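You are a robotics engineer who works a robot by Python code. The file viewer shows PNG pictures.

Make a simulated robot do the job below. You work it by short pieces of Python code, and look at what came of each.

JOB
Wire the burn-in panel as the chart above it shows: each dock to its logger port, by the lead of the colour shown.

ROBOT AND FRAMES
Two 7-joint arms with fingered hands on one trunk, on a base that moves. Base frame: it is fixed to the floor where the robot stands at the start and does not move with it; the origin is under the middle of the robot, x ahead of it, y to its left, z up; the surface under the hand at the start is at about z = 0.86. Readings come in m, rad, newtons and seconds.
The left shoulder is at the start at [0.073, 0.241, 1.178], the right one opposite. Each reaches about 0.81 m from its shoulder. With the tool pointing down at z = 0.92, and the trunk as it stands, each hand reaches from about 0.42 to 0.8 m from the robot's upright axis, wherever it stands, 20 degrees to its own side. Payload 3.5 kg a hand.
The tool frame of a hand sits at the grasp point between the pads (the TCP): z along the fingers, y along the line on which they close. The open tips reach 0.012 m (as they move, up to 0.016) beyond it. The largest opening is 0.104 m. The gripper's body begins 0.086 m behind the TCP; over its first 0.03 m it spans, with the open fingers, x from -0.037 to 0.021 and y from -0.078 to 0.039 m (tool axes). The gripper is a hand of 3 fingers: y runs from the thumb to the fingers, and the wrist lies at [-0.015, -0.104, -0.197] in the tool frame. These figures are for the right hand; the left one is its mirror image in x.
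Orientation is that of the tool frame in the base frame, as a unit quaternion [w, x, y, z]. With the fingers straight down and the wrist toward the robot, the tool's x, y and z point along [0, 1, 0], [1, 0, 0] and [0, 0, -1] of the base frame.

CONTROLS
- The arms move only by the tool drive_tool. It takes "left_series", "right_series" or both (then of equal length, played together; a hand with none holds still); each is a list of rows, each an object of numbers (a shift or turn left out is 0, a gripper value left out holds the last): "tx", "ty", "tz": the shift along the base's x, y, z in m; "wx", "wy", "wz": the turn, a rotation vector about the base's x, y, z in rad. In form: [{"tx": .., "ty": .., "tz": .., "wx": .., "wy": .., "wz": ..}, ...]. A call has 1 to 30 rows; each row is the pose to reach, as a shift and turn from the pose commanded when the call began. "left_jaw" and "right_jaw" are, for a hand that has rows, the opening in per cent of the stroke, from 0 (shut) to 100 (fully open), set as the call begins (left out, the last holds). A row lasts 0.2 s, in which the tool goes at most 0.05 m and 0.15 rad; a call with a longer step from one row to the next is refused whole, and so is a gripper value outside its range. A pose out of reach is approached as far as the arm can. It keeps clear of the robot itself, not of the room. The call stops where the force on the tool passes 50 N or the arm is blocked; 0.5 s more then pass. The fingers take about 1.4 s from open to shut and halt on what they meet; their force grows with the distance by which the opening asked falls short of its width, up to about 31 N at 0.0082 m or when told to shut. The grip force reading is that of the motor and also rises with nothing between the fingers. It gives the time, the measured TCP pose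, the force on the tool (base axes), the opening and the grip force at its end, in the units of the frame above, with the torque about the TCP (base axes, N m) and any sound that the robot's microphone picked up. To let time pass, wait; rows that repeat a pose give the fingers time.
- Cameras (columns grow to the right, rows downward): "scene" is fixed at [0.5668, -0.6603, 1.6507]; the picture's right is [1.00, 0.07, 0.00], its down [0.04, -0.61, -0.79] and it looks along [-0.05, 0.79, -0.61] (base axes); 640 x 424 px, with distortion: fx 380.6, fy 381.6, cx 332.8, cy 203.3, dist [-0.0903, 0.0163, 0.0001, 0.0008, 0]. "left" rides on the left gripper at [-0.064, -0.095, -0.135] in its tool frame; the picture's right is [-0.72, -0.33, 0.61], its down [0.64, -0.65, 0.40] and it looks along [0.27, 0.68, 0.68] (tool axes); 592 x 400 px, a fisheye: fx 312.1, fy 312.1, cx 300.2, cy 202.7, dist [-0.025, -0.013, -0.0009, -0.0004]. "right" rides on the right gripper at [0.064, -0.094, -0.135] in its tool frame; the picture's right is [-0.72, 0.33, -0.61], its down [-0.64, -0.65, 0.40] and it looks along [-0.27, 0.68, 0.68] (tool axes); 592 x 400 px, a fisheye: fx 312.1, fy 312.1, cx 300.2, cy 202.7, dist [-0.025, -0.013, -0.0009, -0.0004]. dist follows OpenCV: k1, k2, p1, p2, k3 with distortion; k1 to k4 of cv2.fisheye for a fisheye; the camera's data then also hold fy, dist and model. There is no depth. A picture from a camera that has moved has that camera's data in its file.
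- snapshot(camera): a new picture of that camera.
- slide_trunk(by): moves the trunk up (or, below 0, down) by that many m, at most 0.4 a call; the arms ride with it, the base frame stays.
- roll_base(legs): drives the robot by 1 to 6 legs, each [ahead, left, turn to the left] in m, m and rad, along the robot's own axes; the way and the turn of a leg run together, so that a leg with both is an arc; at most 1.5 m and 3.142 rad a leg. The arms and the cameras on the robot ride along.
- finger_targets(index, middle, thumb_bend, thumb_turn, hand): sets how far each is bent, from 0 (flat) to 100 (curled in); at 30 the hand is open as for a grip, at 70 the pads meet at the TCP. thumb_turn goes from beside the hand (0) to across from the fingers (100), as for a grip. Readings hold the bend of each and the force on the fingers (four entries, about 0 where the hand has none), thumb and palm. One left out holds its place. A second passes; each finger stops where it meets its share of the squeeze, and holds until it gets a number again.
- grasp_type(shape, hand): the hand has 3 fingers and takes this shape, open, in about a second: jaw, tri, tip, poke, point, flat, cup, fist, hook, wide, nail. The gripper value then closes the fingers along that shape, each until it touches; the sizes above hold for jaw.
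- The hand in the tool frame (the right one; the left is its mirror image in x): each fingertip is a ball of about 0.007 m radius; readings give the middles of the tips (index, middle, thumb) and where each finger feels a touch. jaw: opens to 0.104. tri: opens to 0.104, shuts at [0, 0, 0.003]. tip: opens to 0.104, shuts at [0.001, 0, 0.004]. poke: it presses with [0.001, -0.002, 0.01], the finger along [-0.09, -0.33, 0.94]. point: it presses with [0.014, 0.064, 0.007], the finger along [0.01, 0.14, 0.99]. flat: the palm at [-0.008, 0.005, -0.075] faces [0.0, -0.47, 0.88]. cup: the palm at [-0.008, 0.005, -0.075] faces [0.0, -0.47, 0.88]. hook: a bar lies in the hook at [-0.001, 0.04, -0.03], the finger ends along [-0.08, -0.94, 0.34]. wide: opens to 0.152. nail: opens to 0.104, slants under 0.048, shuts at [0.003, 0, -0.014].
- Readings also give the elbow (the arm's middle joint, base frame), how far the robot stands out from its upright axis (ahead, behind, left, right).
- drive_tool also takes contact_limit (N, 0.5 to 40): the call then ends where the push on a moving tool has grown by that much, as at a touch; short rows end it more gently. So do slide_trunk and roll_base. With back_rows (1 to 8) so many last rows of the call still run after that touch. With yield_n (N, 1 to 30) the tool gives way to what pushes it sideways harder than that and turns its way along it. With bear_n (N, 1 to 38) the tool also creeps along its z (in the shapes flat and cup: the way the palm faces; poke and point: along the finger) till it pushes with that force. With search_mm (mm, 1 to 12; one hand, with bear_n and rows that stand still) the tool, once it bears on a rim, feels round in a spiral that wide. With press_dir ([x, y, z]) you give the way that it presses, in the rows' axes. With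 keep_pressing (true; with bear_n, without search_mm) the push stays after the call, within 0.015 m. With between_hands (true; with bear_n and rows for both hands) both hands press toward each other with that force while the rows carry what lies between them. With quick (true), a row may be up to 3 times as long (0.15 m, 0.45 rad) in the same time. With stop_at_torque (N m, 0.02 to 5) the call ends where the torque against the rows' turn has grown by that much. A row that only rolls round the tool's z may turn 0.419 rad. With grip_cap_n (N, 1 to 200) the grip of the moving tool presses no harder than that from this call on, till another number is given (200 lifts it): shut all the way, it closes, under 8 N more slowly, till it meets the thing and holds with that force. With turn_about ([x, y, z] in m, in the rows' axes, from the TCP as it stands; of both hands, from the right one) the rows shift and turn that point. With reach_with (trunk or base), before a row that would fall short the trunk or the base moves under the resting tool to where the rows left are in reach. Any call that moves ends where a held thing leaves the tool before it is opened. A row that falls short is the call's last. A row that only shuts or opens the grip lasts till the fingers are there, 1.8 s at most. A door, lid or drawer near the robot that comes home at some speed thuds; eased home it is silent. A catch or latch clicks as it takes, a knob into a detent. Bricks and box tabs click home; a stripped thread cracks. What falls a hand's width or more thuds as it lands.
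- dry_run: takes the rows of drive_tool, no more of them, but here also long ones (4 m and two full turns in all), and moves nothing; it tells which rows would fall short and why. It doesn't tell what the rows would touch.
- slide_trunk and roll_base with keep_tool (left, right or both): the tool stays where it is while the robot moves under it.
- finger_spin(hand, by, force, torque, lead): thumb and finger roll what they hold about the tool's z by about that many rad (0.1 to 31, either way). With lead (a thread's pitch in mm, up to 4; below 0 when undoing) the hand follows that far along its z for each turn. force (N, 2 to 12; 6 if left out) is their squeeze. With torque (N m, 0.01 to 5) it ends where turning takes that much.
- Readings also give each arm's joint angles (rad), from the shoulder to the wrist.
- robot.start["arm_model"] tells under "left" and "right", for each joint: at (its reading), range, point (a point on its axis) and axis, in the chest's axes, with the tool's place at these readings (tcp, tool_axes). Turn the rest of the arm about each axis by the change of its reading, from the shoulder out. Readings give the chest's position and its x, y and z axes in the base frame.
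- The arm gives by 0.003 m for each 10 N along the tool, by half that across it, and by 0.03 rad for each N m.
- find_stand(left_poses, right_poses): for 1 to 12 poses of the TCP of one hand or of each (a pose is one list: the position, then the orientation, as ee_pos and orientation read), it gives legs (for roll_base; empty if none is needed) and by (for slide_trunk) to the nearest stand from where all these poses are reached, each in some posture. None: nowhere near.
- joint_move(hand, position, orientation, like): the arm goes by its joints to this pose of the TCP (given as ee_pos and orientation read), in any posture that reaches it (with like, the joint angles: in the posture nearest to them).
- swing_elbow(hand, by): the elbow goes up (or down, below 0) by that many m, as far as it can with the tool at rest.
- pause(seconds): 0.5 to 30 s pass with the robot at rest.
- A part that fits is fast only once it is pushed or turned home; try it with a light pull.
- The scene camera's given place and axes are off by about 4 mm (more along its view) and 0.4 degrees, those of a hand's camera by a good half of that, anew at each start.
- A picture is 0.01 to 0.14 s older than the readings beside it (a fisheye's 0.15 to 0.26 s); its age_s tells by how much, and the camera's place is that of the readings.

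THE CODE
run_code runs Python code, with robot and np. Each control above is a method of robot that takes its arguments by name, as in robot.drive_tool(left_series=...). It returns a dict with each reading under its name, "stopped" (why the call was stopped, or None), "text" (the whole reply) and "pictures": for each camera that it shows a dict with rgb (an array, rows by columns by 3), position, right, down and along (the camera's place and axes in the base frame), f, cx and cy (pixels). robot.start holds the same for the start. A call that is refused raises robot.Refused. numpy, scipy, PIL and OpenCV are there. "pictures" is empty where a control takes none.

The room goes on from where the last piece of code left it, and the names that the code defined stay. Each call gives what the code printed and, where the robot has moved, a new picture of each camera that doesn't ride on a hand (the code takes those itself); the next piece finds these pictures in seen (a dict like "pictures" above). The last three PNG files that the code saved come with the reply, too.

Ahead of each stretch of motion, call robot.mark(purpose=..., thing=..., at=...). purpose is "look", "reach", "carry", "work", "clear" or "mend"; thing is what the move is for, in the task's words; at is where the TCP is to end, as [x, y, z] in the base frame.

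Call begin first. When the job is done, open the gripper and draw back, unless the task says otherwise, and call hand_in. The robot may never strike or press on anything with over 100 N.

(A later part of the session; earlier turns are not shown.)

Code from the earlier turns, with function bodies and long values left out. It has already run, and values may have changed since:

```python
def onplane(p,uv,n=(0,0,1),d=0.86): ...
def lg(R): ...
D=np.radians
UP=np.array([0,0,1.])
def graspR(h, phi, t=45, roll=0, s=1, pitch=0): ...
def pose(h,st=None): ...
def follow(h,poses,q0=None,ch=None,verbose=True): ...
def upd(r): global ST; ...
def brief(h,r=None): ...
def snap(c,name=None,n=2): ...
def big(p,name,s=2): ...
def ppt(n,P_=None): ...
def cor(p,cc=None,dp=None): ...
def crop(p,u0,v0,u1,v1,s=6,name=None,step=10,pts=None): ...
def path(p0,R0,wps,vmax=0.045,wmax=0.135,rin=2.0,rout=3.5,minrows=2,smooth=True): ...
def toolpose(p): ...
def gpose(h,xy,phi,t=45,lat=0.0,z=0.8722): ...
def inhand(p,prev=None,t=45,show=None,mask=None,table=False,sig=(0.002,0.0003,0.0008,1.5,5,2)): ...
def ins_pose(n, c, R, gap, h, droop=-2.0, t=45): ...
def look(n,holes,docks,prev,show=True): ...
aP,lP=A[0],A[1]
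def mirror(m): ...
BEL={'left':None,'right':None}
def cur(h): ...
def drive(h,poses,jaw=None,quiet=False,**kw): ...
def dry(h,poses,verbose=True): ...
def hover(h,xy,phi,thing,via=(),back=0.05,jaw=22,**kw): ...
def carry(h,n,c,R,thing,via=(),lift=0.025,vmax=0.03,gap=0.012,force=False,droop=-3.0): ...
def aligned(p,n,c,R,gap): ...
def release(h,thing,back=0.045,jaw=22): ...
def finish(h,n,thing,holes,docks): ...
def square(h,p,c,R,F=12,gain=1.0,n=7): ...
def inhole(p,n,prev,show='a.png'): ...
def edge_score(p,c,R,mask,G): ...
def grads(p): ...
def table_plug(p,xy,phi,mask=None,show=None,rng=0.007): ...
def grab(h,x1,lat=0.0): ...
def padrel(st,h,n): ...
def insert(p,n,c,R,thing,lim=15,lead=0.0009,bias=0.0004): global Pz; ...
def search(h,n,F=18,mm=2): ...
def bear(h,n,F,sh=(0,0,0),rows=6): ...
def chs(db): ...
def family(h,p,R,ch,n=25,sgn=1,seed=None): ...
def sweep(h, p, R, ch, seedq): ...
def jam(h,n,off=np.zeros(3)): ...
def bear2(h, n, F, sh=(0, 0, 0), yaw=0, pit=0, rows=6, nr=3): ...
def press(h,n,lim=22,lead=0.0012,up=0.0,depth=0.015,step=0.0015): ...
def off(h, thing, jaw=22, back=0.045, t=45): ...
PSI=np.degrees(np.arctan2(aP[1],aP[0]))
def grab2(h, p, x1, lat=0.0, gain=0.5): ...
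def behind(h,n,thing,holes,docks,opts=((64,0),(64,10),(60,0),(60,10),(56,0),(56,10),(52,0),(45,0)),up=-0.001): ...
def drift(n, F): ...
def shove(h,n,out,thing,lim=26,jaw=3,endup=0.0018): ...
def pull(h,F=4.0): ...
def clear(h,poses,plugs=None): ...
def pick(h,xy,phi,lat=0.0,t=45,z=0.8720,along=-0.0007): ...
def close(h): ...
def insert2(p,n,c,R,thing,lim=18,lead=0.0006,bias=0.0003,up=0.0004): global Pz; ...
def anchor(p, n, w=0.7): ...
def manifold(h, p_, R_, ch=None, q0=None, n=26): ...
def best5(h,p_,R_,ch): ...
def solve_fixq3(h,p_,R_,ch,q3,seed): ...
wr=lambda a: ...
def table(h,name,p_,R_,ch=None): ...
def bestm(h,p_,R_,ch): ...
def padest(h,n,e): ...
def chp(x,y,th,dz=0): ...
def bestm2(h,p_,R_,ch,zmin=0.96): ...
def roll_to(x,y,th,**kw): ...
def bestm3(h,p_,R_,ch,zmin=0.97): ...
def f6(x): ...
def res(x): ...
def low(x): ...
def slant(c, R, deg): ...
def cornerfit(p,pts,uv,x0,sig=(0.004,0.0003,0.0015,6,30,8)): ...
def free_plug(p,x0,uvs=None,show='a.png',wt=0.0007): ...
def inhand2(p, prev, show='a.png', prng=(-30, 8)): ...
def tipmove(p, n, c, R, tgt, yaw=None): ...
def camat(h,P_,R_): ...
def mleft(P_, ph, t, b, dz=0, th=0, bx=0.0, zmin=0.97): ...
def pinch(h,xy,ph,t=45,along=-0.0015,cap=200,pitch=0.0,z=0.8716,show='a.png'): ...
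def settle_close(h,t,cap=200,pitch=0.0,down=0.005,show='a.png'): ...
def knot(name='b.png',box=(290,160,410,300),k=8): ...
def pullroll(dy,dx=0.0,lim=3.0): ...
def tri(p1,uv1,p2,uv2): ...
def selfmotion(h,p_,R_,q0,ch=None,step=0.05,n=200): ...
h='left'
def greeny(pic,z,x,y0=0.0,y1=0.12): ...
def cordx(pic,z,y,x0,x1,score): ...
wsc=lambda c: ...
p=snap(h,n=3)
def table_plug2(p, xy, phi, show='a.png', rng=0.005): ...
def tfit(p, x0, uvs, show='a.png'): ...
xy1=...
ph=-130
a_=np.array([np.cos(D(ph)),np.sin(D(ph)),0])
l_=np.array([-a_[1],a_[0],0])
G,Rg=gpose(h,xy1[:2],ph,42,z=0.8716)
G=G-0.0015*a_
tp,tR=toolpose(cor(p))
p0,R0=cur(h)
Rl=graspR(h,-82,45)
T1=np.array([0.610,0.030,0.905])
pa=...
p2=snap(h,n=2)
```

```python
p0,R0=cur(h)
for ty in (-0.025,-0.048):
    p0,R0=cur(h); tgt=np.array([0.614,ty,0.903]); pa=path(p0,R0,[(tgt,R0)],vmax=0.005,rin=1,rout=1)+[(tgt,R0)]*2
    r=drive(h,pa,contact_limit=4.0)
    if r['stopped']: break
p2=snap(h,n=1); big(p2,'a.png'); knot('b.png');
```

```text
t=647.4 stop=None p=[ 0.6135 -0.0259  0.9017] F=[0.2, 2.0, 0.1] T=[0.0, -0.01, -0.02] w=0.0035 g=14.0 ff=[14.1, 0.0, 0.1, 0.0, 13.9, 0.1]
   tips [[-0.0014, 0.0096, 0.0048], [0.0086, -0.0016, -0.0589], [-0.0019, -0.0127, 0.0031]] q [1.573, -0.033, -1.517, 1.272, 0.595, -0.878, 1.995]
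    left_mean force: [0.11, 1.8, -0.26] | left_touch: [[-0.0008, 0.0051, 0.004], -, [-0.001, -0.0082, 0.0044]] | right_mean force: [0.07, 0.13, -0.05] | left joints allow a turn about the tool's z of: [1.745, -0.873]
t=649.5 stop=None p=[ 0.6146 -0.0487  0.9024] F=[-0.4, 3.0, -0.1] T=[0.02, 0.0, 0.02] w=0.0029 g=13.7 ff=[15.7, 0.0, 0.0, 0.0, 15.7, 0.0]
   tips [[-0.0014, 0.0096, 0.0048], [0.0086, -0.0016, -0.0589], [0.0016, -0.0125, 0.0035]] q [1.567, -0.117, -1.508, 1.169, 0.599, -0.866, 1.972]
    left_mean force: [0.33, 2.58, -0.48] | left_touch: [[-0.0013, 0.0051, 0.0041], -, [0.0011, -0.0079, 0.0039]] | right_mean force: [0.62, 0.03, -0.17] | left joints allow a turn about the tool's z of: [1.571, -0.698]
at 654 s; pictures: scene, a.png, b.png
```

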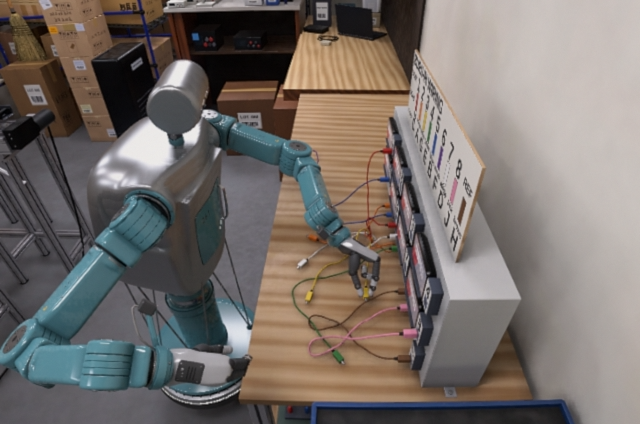

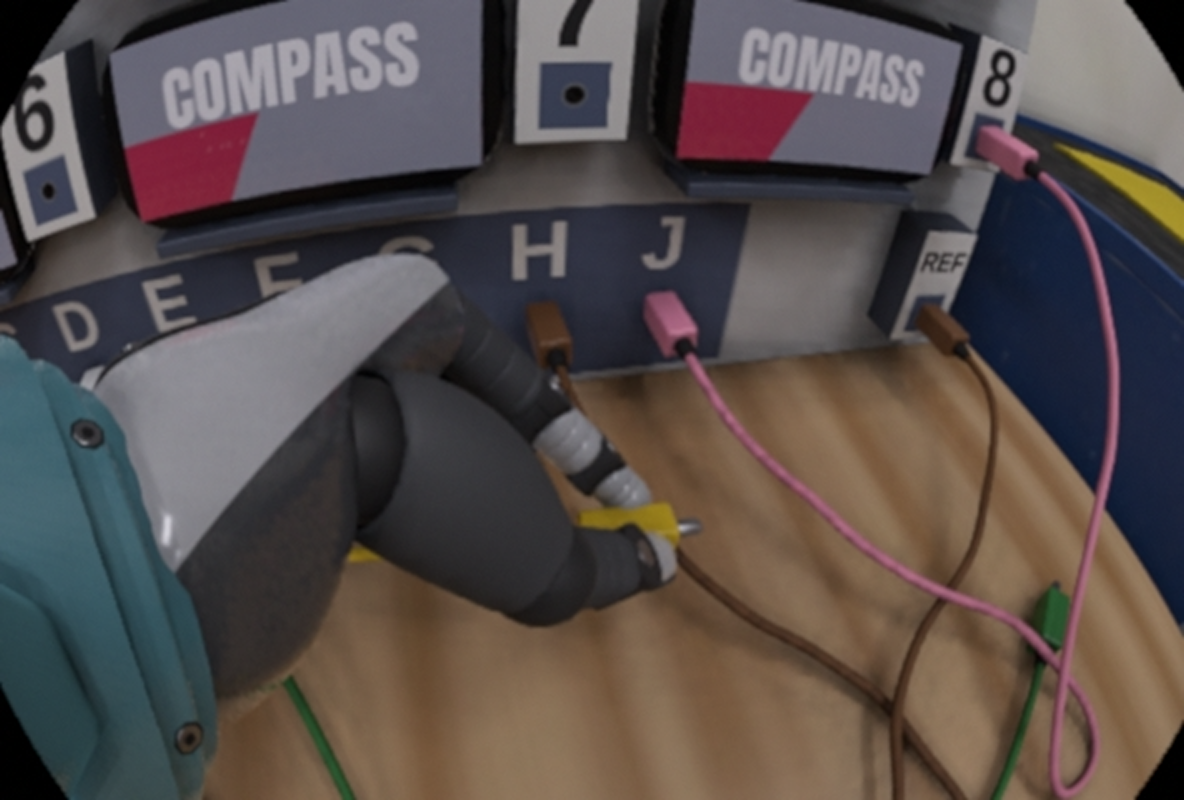

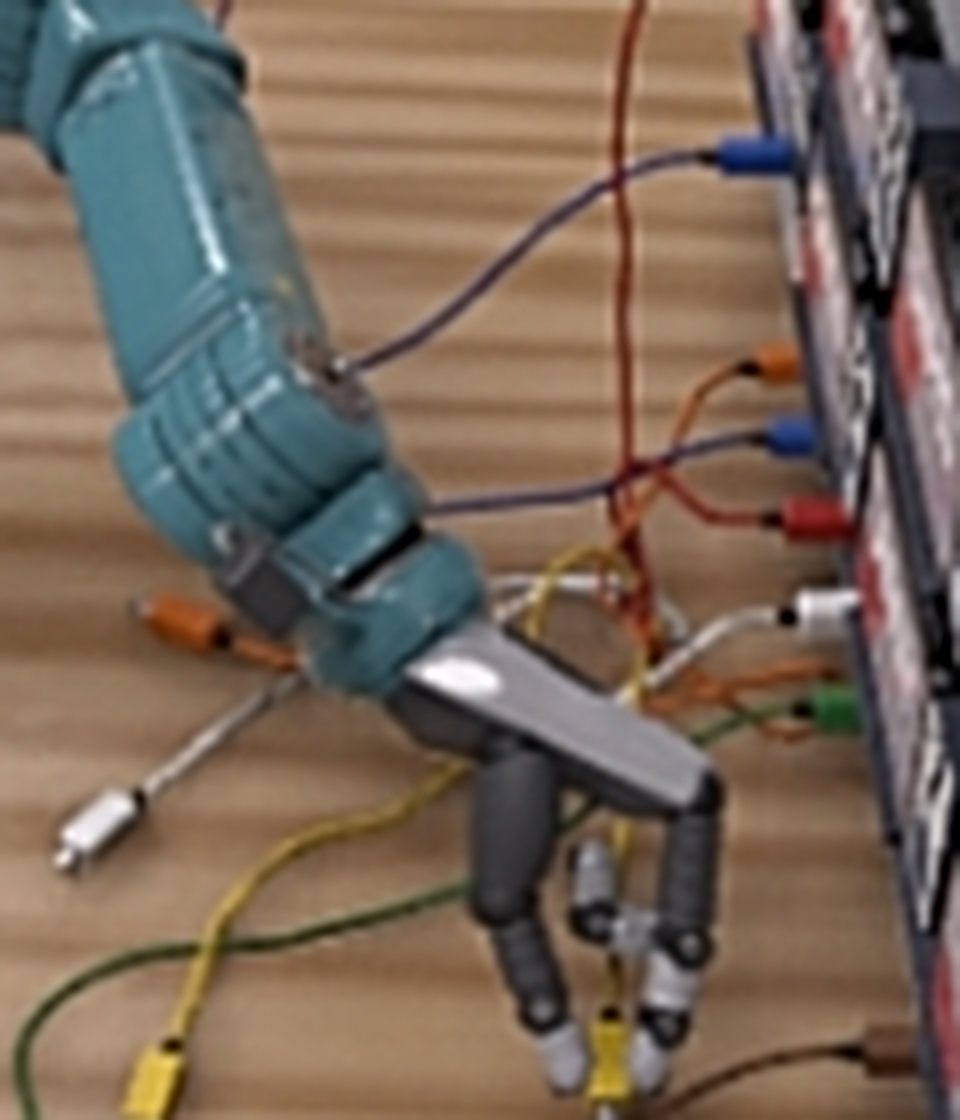

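```python
p0,R0=cur(h); tgt=np.array([0.616,-0.068,0.903]); pa=path(p0,R0,[(tgt,R0)],vmax=0.005,rin=1,rout=1)+[(tgt,R0)]*2
r=drive(h,pa,contact_limit=2.0)
p0,R0=cur(h); tgt=np.array([0.614,-0.024,0.900]); pa=path(p0,R0,[(tgt,R0)],vmax=0.012,rin=1,rout=1)+[(tgt,R0)]*3
r=drive(h,pa)
p2=snap(h,n=1); big(p2,'a.png'); knot('b.png');
```

```text
t=659.0 stop=None p=[ 0.6161 -0.0667  0.9012] F=[-0.2, 2.3, -1.0] T=[0.0, -0.02, -0.02] w=0.003 g=13.9 ff=[15.0, 0.0, 0.0, 0.0, 15.0, 0.0]
   tips [[-0.0004, 0.0082, 0.005], [0.0086, -0.0016, -0.0589], [0.0016, -0.013, 0.003]] q [1.567, -0.195, -1.501, 1.066, 0.606, -0.846, 1.948]
    left_mean force: [0.23, 2.9, 0.0] | left_touch: [[-0.0006, 0.0034, 0.0041], -, [0.001, -0.0093, 0.0033]] | right_mean force: [-0.41, 0.02, 0.6] | left joints allow a turn about the tool's z of: [1.396, -0.524]
t=661.1 stop=None p=[ 0.6138 -0.0243  0.8986] F=[0.6, 0.3, -1.6] T=[0.01, -0.01, 0.02] w=0.0022 g=13.7 ff=[14.8, 0.1, 0.0, 0.0, 14.8, 0.0]
   tips [[-0.0004, 0.0082, 0.005], [0.0086, -0.0016, -0.0589], [0.0006, -0.0136, 0.003]] q [1.56, -0.03, -1.511, 1.276, 0.586, -0.878, 1.991]
    left_mean force: [-0.08, -0.02, -0.04] | left_touch: [[-0.001, 0.0043, 0.0041], -, [-0.0008, -0.0083, 0.0039]] | right_mean force: [0.07, 0.07, -0.24] | left joints allow a turn about the tool's z of: [1.745, -1.047]
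at 661 s; pictures: scene, a.png, b.png
```

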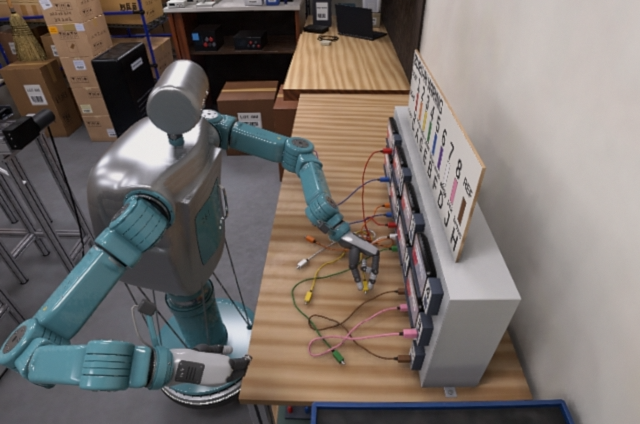

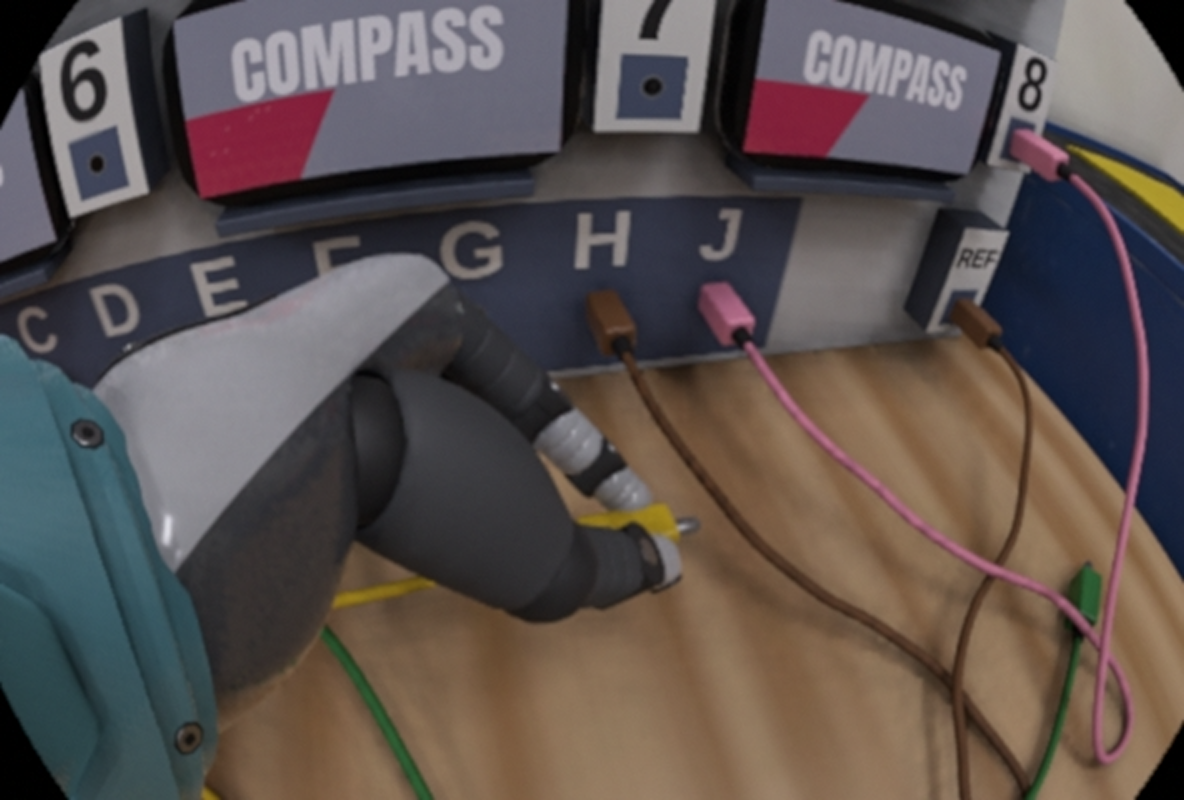

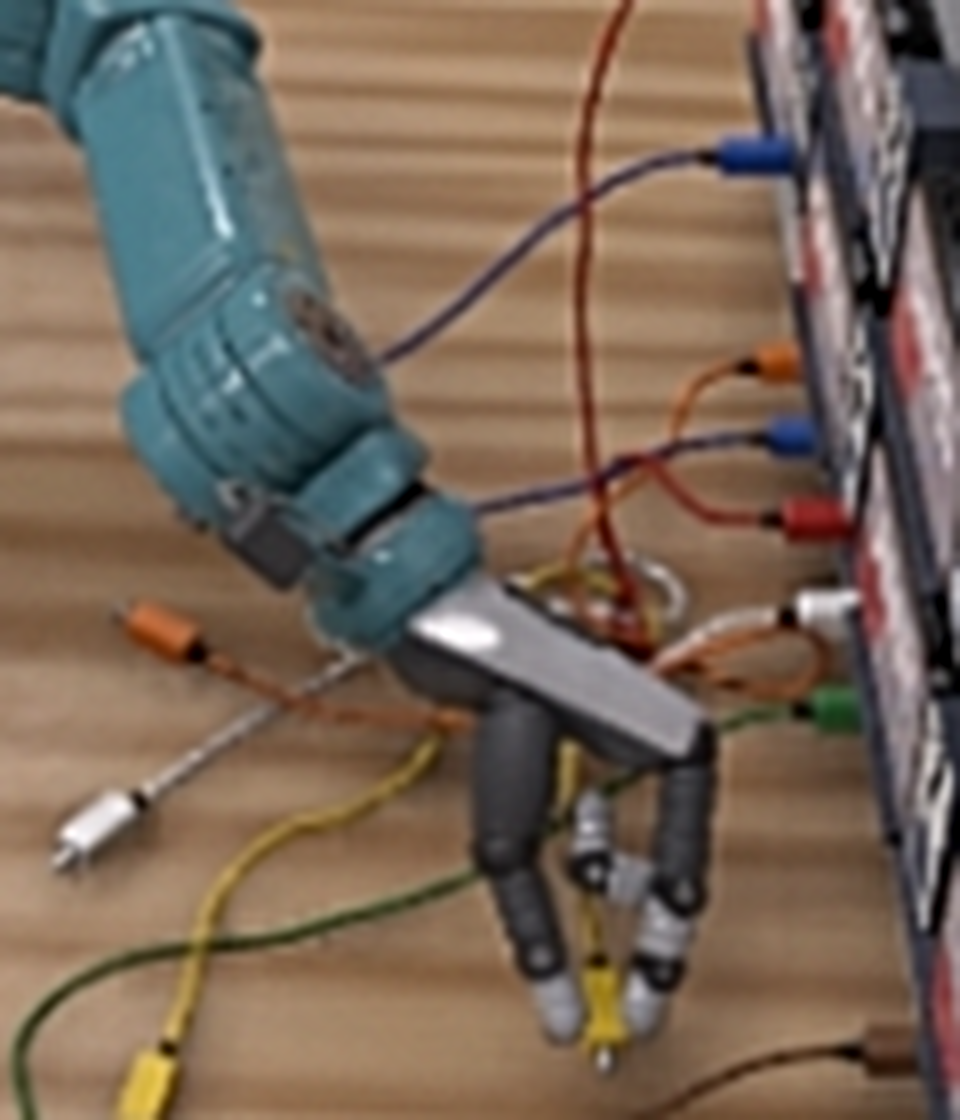

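```python
p0,R0=cur(h); Rl=graspR(h,-70,44); L_=np.array([0.603,-0.013,0.8745])
pa=path(p0,R0,[(L_+[0.002,-0.002,0.008],Rl),(L_,Rl)],vmax=0.012,wmax=0.08,rin=1,rout=2); r=dry(h,pa); print(clear(h,pa))
robot.mark(purpose='mend',thing='yellow plug, laid ready for port G',at=L_.tolist()); drive(h,pa)
# up and away toward the purple lead
p0,R0=cur(h); Rp=graspR(h,-84,50); W=np.array([0.52,0.13,0.975])
pa=[(p0,R0),(p0+[0,0,0.001],R0)]+path(p0+[0,0,0.001],R0,[(p0+[-0.006,0.008,0.03],R0),(np.array([0.56,0.05,0.955]),graspR(h,-78,46))],vmax=0.03,rout=2)
robot.mark(purpose='clear',thing='yellow plug',at=pa[-1][0].tolist()); drive(h,pa,jaw=22,grip_cap_n=200); p=snap(h,n=3); big(p,'a.png'); s=knot('b.png')
```

```text
every row is in reach
(0.0366, 0, 1, 'H')
t=662.7 stop=None p=[ 0.6025 -0.0156  0.873 ] F=[0.1, -0.5, 1.2] T=[-0.04, 0.02, -0.02] w=0.0022 g=14.1 ff=[14.9, 0.0, 0.0, 0.0, 15.2, 0.1]
   tips [[-0.0004, 0.0082, 0.005], [0.0086, -0.0016, -0.0589], [0.0006, -0.0136, 0.003]] q [1.503, -0.068, -1.548, 1.344, 0.393, -1.114, 2.255]
    left_touch: [[-0.0012, 0.0041, 0.0042], -, [0.0001, -0.0089, 0.0035]] | left joints allow a turn about the tool's z of: [2.269, -1.047]
t=665.8 stop=None p=[0.5603 0.0494 0.9527] F=[0.2, -0.9, -0.2] T=[0.02, 0.01, 0.01] w=0.0255 g=0.1 ff=[0.0, 0.1, 0.0, 0.0, 0.0, 0.0]
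   tips [[0.0005, 0.0189, 0.004], [0.0088, -0.0039, -0.0486], [-0.0003, -0.02, 0.0037]] q [1.593, 0.241, -1.436, 1.808, 0.552, -1.183, 2.149]
    left joints allow a turn about the tool's z of: [6.283, -2.094]
at 666 s; pictures: scene, a.png, b.png
```

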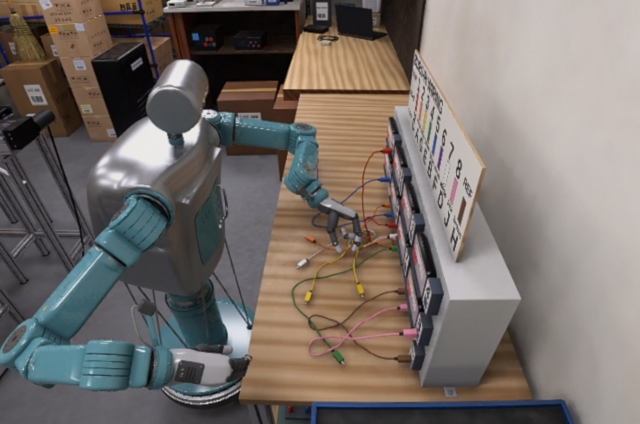

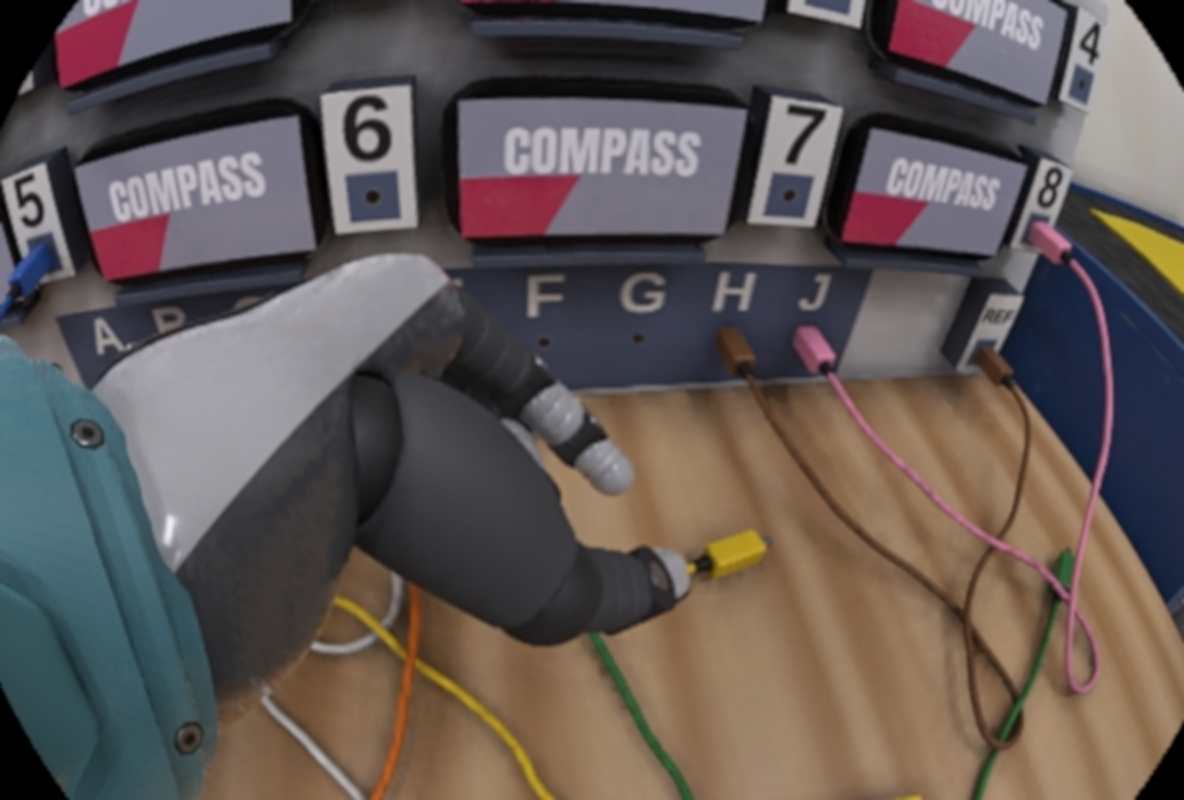

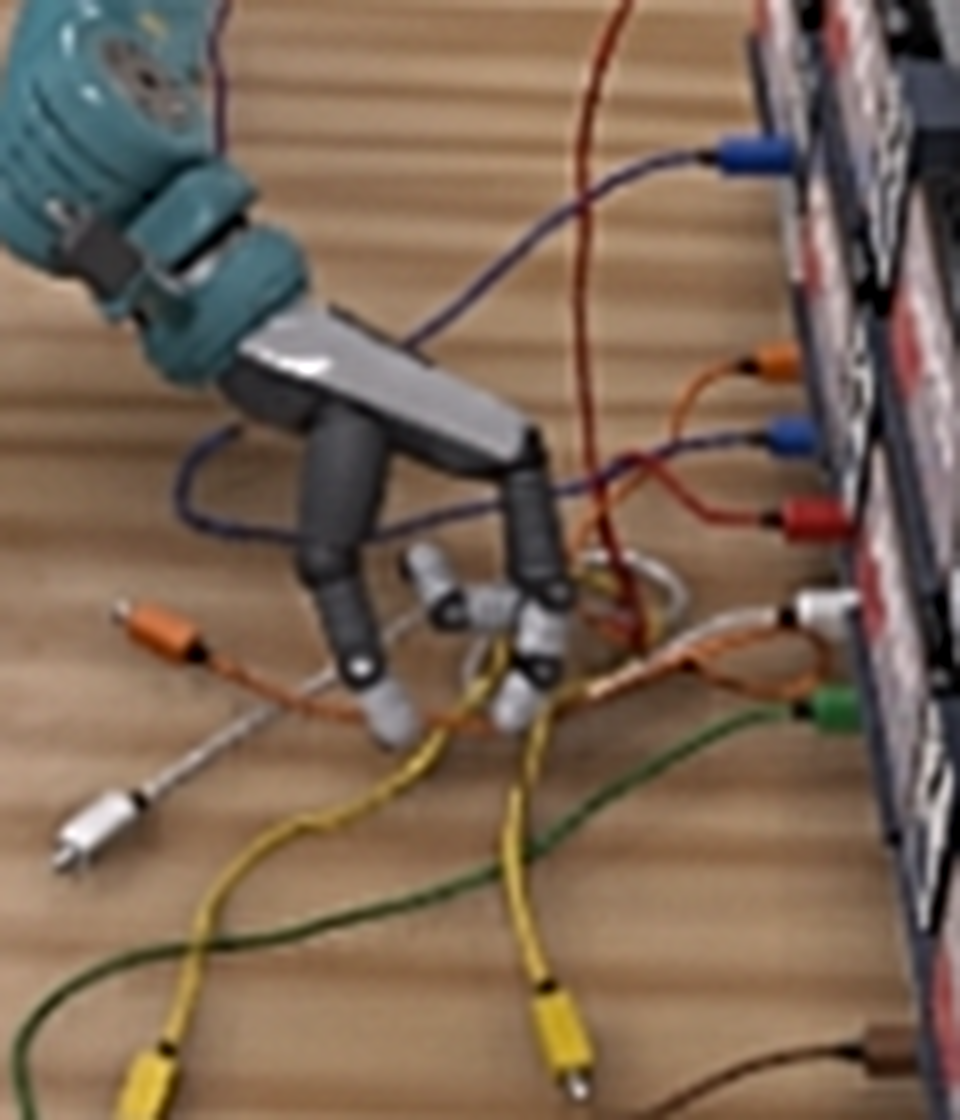

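```python
G,Rg=gpose(h,(0.442,0.443),-84,50); Hv=G-0.05*Rg[:,2]; p0,R0=cur(h)
pa=path(p0,R0,[(np.array([0.485,0.22,0.985]),graspR(h,-82,48)),(np.array([0.445,0.40,0.95]),Rg),(Hv,Rg)]); print(len(pa)); follow(h,pa+[(G,Rg)]); r=dry(h,pa+[(G,Rg)])
if 'every row' in r['text']:
    robot.mark(purpose='reach',thing='purple lead',at=G.tolist()); drive(h,pa,jaw=22); p=snap(h,n=3); big(p,'a.png')
```

```text
14
  max err 0.0000 min margin 0.05 end q [ 1.31  1.67 -1.57  2.2   1.92 -0.16  0.45] elbow [0.096 0.71  1.105]
every row is in reach
t=668.9 stop=None p=[0.441 0.482 0.902] F=[-0.3, -1.0, 0.3] T=[0.03, 0.01, 0.01] w=0.0255 g=0.1 ff=[0.1, 0.0, 0.0, 0.0, 0.0, 0.1]
   tips [[0.0005, 0.0189, 0.004], [0.0088, -0.0039, -0.0486], [-0.0003, -0.02, 0.0037]] q [1.555, 1.761, -1.691, 2.147, 2.208, -0.333, 0.18]
    left joints allow a turn about the tool's z of: [0.0, 0.0]
at 669 s; pictures: scene, a.png
```

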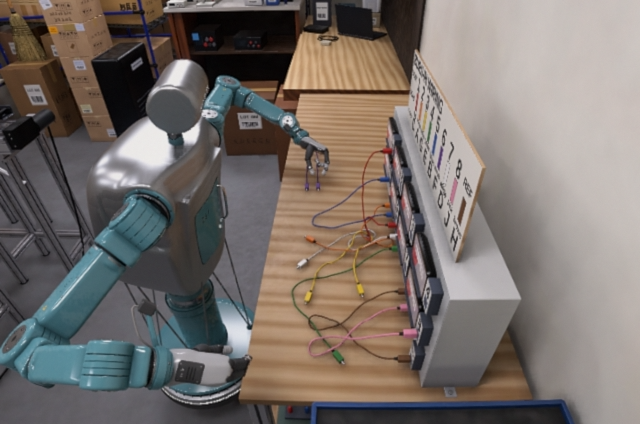

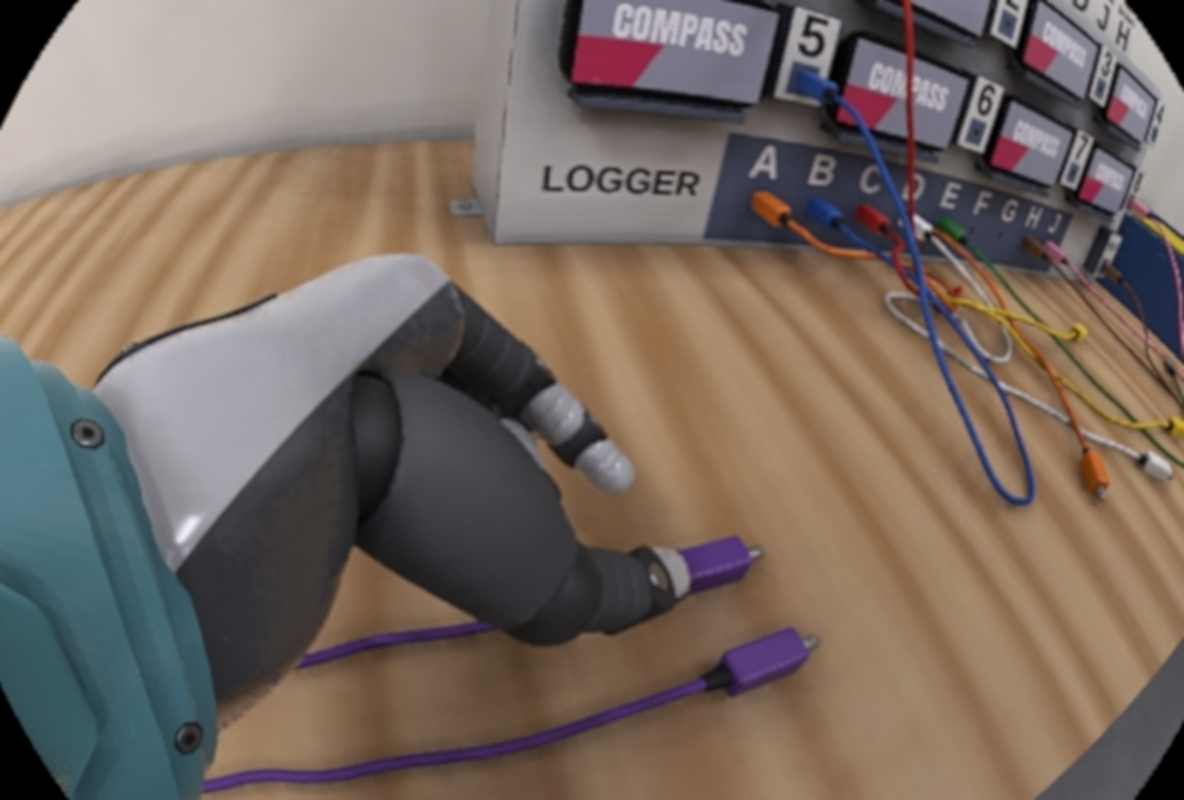

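```python
c0=onplane(cor(p),np.array([356,282.]),d=0.869); print(c0)
xp,_=table_plug(p,c0[:2],-84,show='a.png'); c1=onplane(cor(p),np.array([383,330.]),d=0.869); xp2,_=table_plug(p,c1[:2],-84,show='b.png')
print(cur(h)[0],pose(h)[0], np.degrees(lg(cur(h)[1]@pose(h)[1].T)))
```

```text
[0.442  0.4448 0.869 ]
plug centre [0.4426 0.446 ] phi,roll,pitch [-81.9   3.   -0. ] score 0.71 rms 0.65 n 28
plug centre [0.4034 0.4406] phi,roll,pitch [-82.3   0.1   0. ] score 0.75 rms 0.77 n 42
[0.4388 0.4835 0.9043] [0.441 0.482 0.902] [-0.4496  0.4292  0.0636]
at 669 s; pictures: a.png, b.png
```

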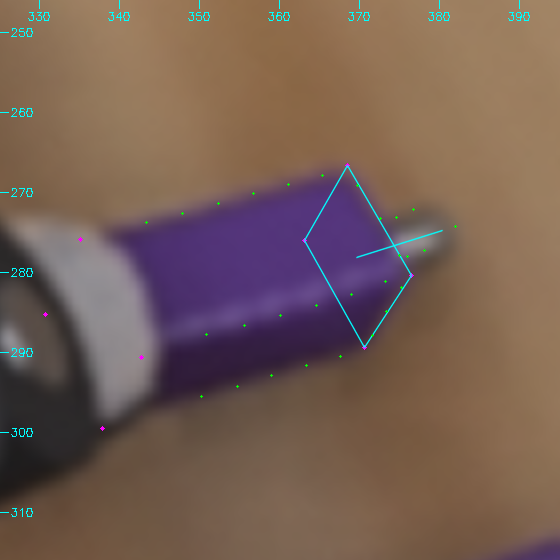

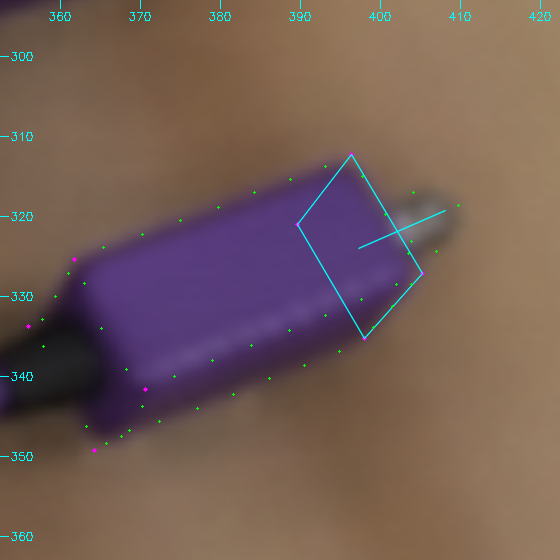

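```python
out=pinch(h,xp[:2]-0.5*(pose(h)[0]-cur(h)[0])[:2],-82.3,t=50,along=-0.001,cap=200)
if out: c,R,xh=out
```

```text
t=671.9 stop=stopped in row 13 (left hand): the force on the tool changed by as much as was asked; the commanded pose now lies on the row's line, as far along as the tool got p=[0.4423 0.4481 0.8712] F=[-0.6, -0.5, -0.2] T=[0.0, -0.01, 0.01] w=0.0227 g=11.1 ff=[3.8, 0.0, 0.0, 0.0, 4.0, 0.0]
   tips [[-0.0016, 0.012, 0.0028], [0.0091, -0.0039, -0.0497], [-0.0011, -0.0117, 0.0014]] q [1.337, 1.676, -1.604, 2.211, 1.707, -0.143, 0.661]
    left_touch: [[-0.0008, 0.0071, 0.0019], -, [-0.0012, -0.0062, 0.0014]] | left joints allow a turn about the tool's z of: [0.0, 0.0] | stopped in row 13 (left hand): the force on the tool changed by as much as was asked; the commanded pose now lies on the row's line, as far along as the tool got
dz -0.0004 dxy [ 0.0002 -0.002 ]
t=672.9 stop=None p=[0.4423 0.4481 0.8713] F=[-0.9, 0.6, -0.1] T=[-0.01, -0.01, -0.01] w=0.0153 g=31.4 ff=[24.4, 0.0, 0.1, 0.0, 24.6, 0.1]
   tips [[-0.001, 0.0109, 0.002], [0.0084, -0.0036, -0.0578], [-0.0007, -0.0094, 0.0012]] q [1.337, 1.676, -1.604, 2.211, 1.707, -0.143, 0.661]
    left_mean force: [0.25, 0.33, -0.53] | left_touch: [[-0.001, 0.0068, 0.0013], -, [-0.0008, -0.0057, 0.0007]] | right_mean force: [0.36, 0.05, 0.12] | left joints allow a turn about the tool's z of: [0.0, 0.0]
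in hand: mm [16.43 -0.36 -3.82] deg [-1.6  5.8  0.2] sd [0.24 0.33 0.43] [0.8 1.  1.4] rms 0.97 n 20 tip(a,l,up) [27.  -0.4 -6.7]
at 673 s; pictures: scene, a.png
```

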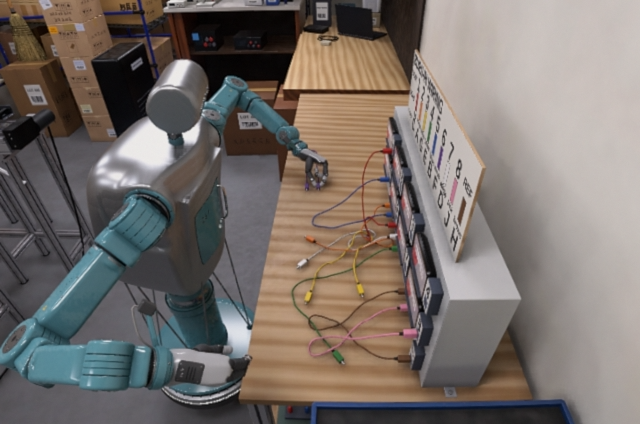

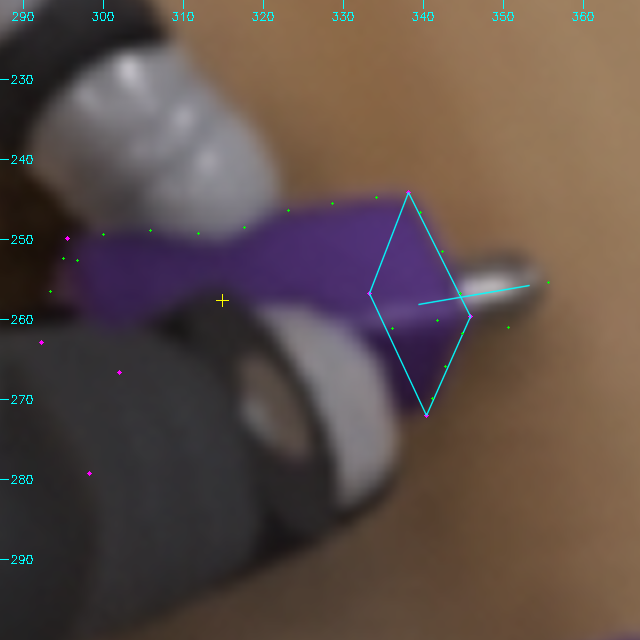

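```python
BEL[h]=None; p0,R0=cur(h); a_=np.array([np.cos(D(-82.3)),np.sin(D(-82.3)),0])
drive(h,[(p0,R0),(p0,R0),(p0+0.0005*a_,R0)]+[(p0+0.0008*a_-UP*0.0007*i,R0) for i in range(1,5)],jaw=19,contact_limit=1.8)
c,R,xh=settle_close(h,50,down=0)
```

```text
t=675.4 stop=stopped in row 7 (left hand): the force on the tool changed by as much as was asked; the commanded pose now lies on the row's line, as far along as the tool got p=[0.4424 0.4482 0.8711] F=[-0.5, 0.9, 1.3] T=[0.0, 0.01, 0.0] w=0.0158 g=3.3 ff=[1.2, 0.1, 0.0, 0.0, 2.6, 0.0]
   tips [[-0.0015, 0.0145, 0.0029], [0.0086, -0.0028, -0.0555], [-0.0015, -0.0111, 0.0021]] q [1.337, 1.676, -1.604, 2.211, 1.712, -0.141, 0.656]
    left_touch: [[-0.0001, 0.009, 0.0026], -, [0.0022, -0.0076, 0.0076]] | left joints allow a turn about the tool's z of: [0.0, 0.0] | stopped in row 7 (left hand): the force on the tool changed by as much as was asked; the commanded pose now lies on the row's line, as far along as the tool got
t=676.6 stop=None p=[0.4429 0.4477 0.8707] F=[0.5, -0.3, 0.8] T=[0.01, 0.03, -0.01] w=0.0117 g=31.6 ff=[27.8, 0.0, 0.1, 0.0, 28.3, 0.0]
   tips [[-0.0006, 0.0126, 0.0034], [0.0081, -0.0024, -0.0586], [0.0, -0.0086, 0.0014]] q [1.337, 1.674, -1.6, 2.21, 1.702, -0.145, 0.668]
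    left_mean force: [-0.55, -0.28, 1.6] | left_touch: [[0.0003, 0.0089, 0.0033], -, [0.0005, -0.0049, 0.0016]] | right_mean force: [0.33, 0.39, -0.01] | left joints allow a turn about the tool's z of: [0.0, 0.0]
in hand: mm [16.4  -0.12 -2.66] deg [-5.1  8.1  2.7] sd [0.24 0.33 0.44] [1.  1.1 1.7] rms 1.20 n 22 tip(a,l,up) [26.9 -0.2 -8. ]
at 677 s; pictures: scene, a.png
```

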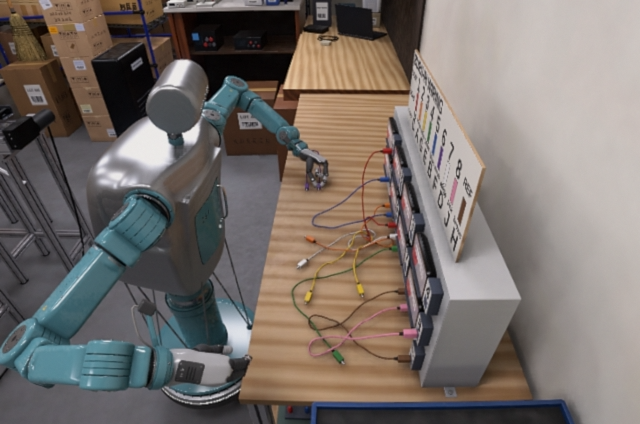

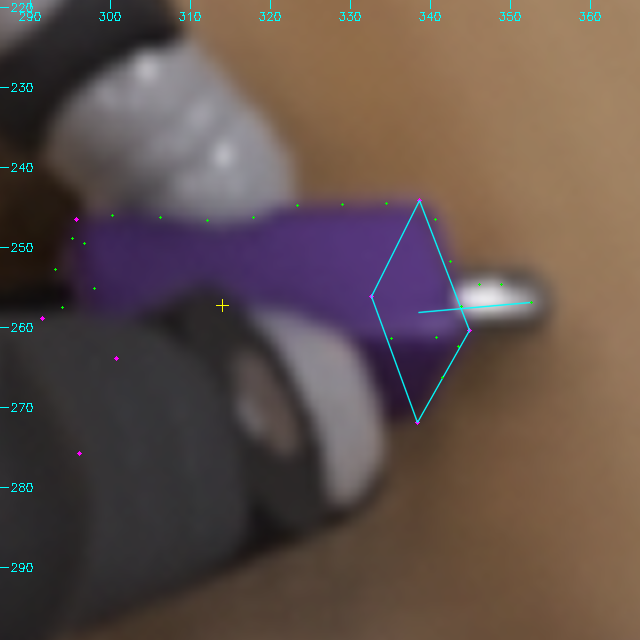

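```python
for b in (-0.08,-0.13,-0.18):
    print('b',b)
    for nm,P_,ph,t in [('F',ppt('F')-0.015*aP,PSI+5,52),('G',ppt('G')-0.015*aP,PSI+3,52),('7',ppt('7')-0.015*aP,PSI,50),('3',ppt('3')-0.015*aP,PSI,50),('Y1',(0.6,-0.012,0.872),-70,50),('white',(0.425,0.07,0.872),-125,50),('Y2',(0.455,-0.045,0.872),-115,50)]:
        print('   ',nm,mleft(P_,ph,t,b))
```

```text
b -0.08
    F 0.37 [ 1.93 -0.01 -2.2   1.16 -2.1   1.6   0.16] el [ 0.4  -0.13  1.13]
    G 0.28 [ 1.75 -0.08 -1.9   1.   -2.39  1.73 -0.  ] el [ 0.4  -0.11  1.09]
    7 0.21 [ 1.98 -0.19 -1.9   0.99 -2.16  1.79 -0.1 ] el [ 0.38 -0.08  1.15]
    3 0.18 [ 2.19 -0.22 -1.9   0.89 -2.01  1.8  -0.26] el [ 0.37 -0.07  1.21]
    Y1 0.09 [ 1.25  0.75 -1.3   1.95 -2.77  0.88 -1.05] el [ 0.31 -0.35  0.99]
    white -0.09 [ 0.98  1.16 -1.    1.97 -1.07  0.79 -3.09] el [ 0.21 -0.43  1.01]
    Y2 0.47 [ 1.22  0.9  -1.3   2.05 -1.74  0.55 -2.29] el [ 0.28 -0.38  1.  ]
b -0.13
    F 0.37 [ 1.96  0.14 -2.2   1.3  -2.16  1.58  0.18] el [ 0.4  -0.13  1.14]
    G 0.37 [ 1.94  0.01 -2.2   1.18 -2.12  1.58  0.15] el [ 0.4  -0.09  1.13]
    7 0.30 [ 2.19 -0.1  -2.2   1.21 -1.87  1.6   0.04] el [ 0.38 -0.06  1.21]
    3 0.28 [ 2.39 -0.12 -2.2   1.13 -1.71  1.61 -0.15] el [ 0.35 -0.05  1.26]
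    Y1 0.16 [ 1.25  0.9  -1.3   1.97 -2.7   0.76 -1.1 ] el [ 0.28 -0.33  1.  ]
    white -0.18 [ 0.67  1.16 -0.6   1.9  -1.06  0.99 -3.19] el [ 0.18 -0.38  0.99]
    Y2 0.44 [ 0.98  0.99 -1.    2.04 -1.56  0.67 -2.56] el [ 0.24 -0.35  0.98]
b -0.18
    F 0.37 [ 1.97  0.28 -2.2   1.39 -2.24  1.56  0.16] el [ 0.39 -0.12  1.14]
    G 0.37 [ 1.96  0.16 -2.2   1.32 -2.19  1.56  0.16] el [ 0.4  -0.08  1.14]
    7 0.37 [ 2.21  0.05 -2.2   1.37 -1.93  1.59  0.07] el [ 0.38 -0.05  1.21]
    3 0.37 [ 2.42  0.04 -2.2   1.3  -1.77  1.59 -0.12] el [ 0.35 -0.05  1.27]
    Y1 0.32 [ 1.01  0.97 -1.    1.96 -2.54  0.71 -1.38] el [ 0.24 -0.3   0.98]
    white -0.37 [ 0.65  1.26 -0.6   1.79 -0.89  1.05 -3.37] el [ 0.17 -0.34  1.02]
    Y2 0.19 [ 0.98  1.13 -1.    2.   -1.29  0.66 -2.81] el [ 0.21 -0.32  1.01]
at 677 s; pictures: none, as the robot has not moved
```

```python
BEL[h]=None; p0,R0=cur(h); T1=np.array([0.475,0.40,0.985])
pa=path(p0,R0,[(p0+[0.002,-0.003,0.03],R0),(T1,graspR(h,-65,50))],vmax=0.035,wmax=0.12,rout=2); r=dry(h,pa)
Pi,Ri=ins_pose('F',c,R,0.012,h); robot.mark(purpose='carry',thing='purple plug to port F',at=Pi.tolist())
drive(h,pa); roll_to(-0.003,-0.10,0); brief(h); p=snap(h,n=2); c,R,xh,_=inhand(p,xh,show='a.png'); big(p,'b.png')
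```

```text
every row is in reach
t=678.2 stop=None p=[0.4748 0.3999 0.9872] F=[-0.1, -0.2, -1.0] T=[0.0, -0.05, 0.02] w=0.0116 g=31.4 ff=[27.6, 0.0, 0.1, 0.1, 27.6, 0.0]
   tips [[-0.0006, 0.0126, 0.0034], [0.0081, -0.0024, -0.0586], [0.0, -0.0086, 0.0014]] q [1.538, 1.573, -1.339, 2.505, 0.808, -0.752, 2.019]
    left_touch: [[-0.0012, 0.0091, 0.0033], -, [-0.0012, -0.0041, 0.0026]] | left joints allow a turn about the tool's z of: [6.283, -1.745]
base [0.0005, -0.1003, 0.009] None L [0.4735, 0.1341, 0.9861] R [0.3723, -0.5673, 1.0101] []
t=680.7 stop=None p=[0.4735 0.1341 0.9861] F=[0.6, -0.1, 0.7] T=[-0.01, 0.04, -0.03] w=0.0116 g=30.7 ff=[27.6, 0.0, 0.1, 0.0, 27.5, 0.0]
   tips [[-0.0006, 0.0126, 0.0034], [0.0081, -0.0024, -0.0586], [-0.0008, -0.0098, 0.0018]] q [1.538, 1.573, -1.337, 2.506, 0.812, -0.757, 2.014]
    left_touch: [[-0.0015, 0.009, 0.0024], -, [0.0, -0.0041, 0.0017]]
in hand: mm [15.75 -0.13 -3.36] deg [-3.7  1.7  1.5] sd [0.2  0.26 0.37] [0.8 1.1 1.4] rms 1.04 n 24 tip(a,l,up) [27.3  0.2 -5.3]
at 681 s; pictures: scene, a.png, b.png
```

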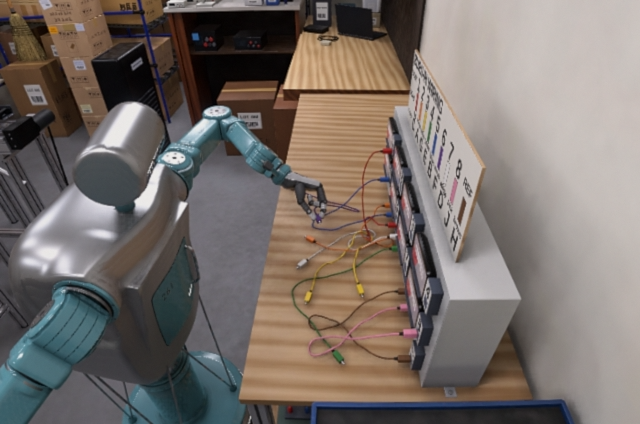

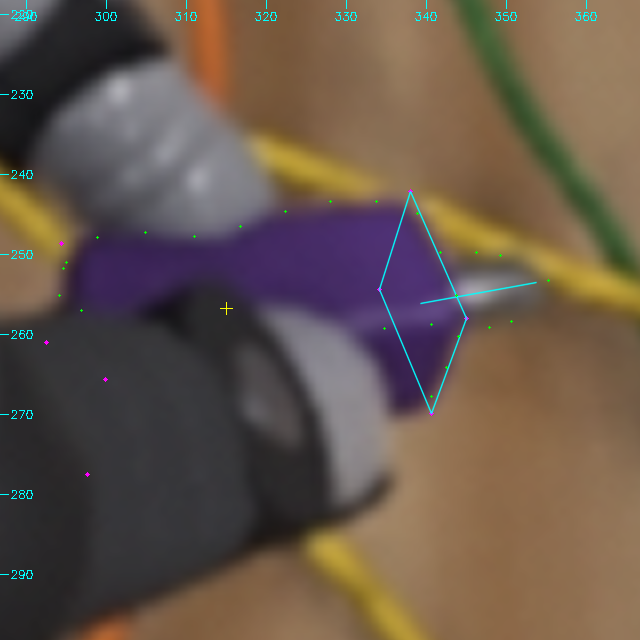

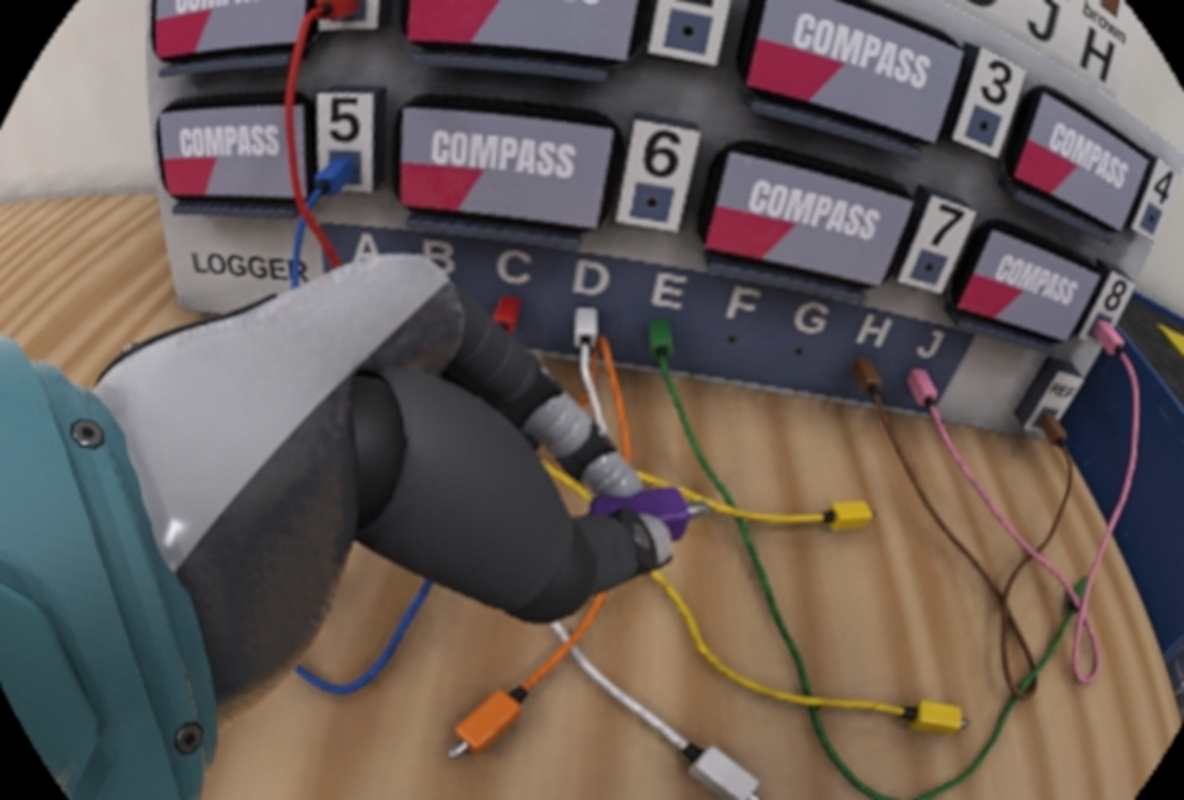

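```python
s=knot('b.png',box=(280,160,400,280),k=9)
```

```text
at 681 s; pictures: b.png
```

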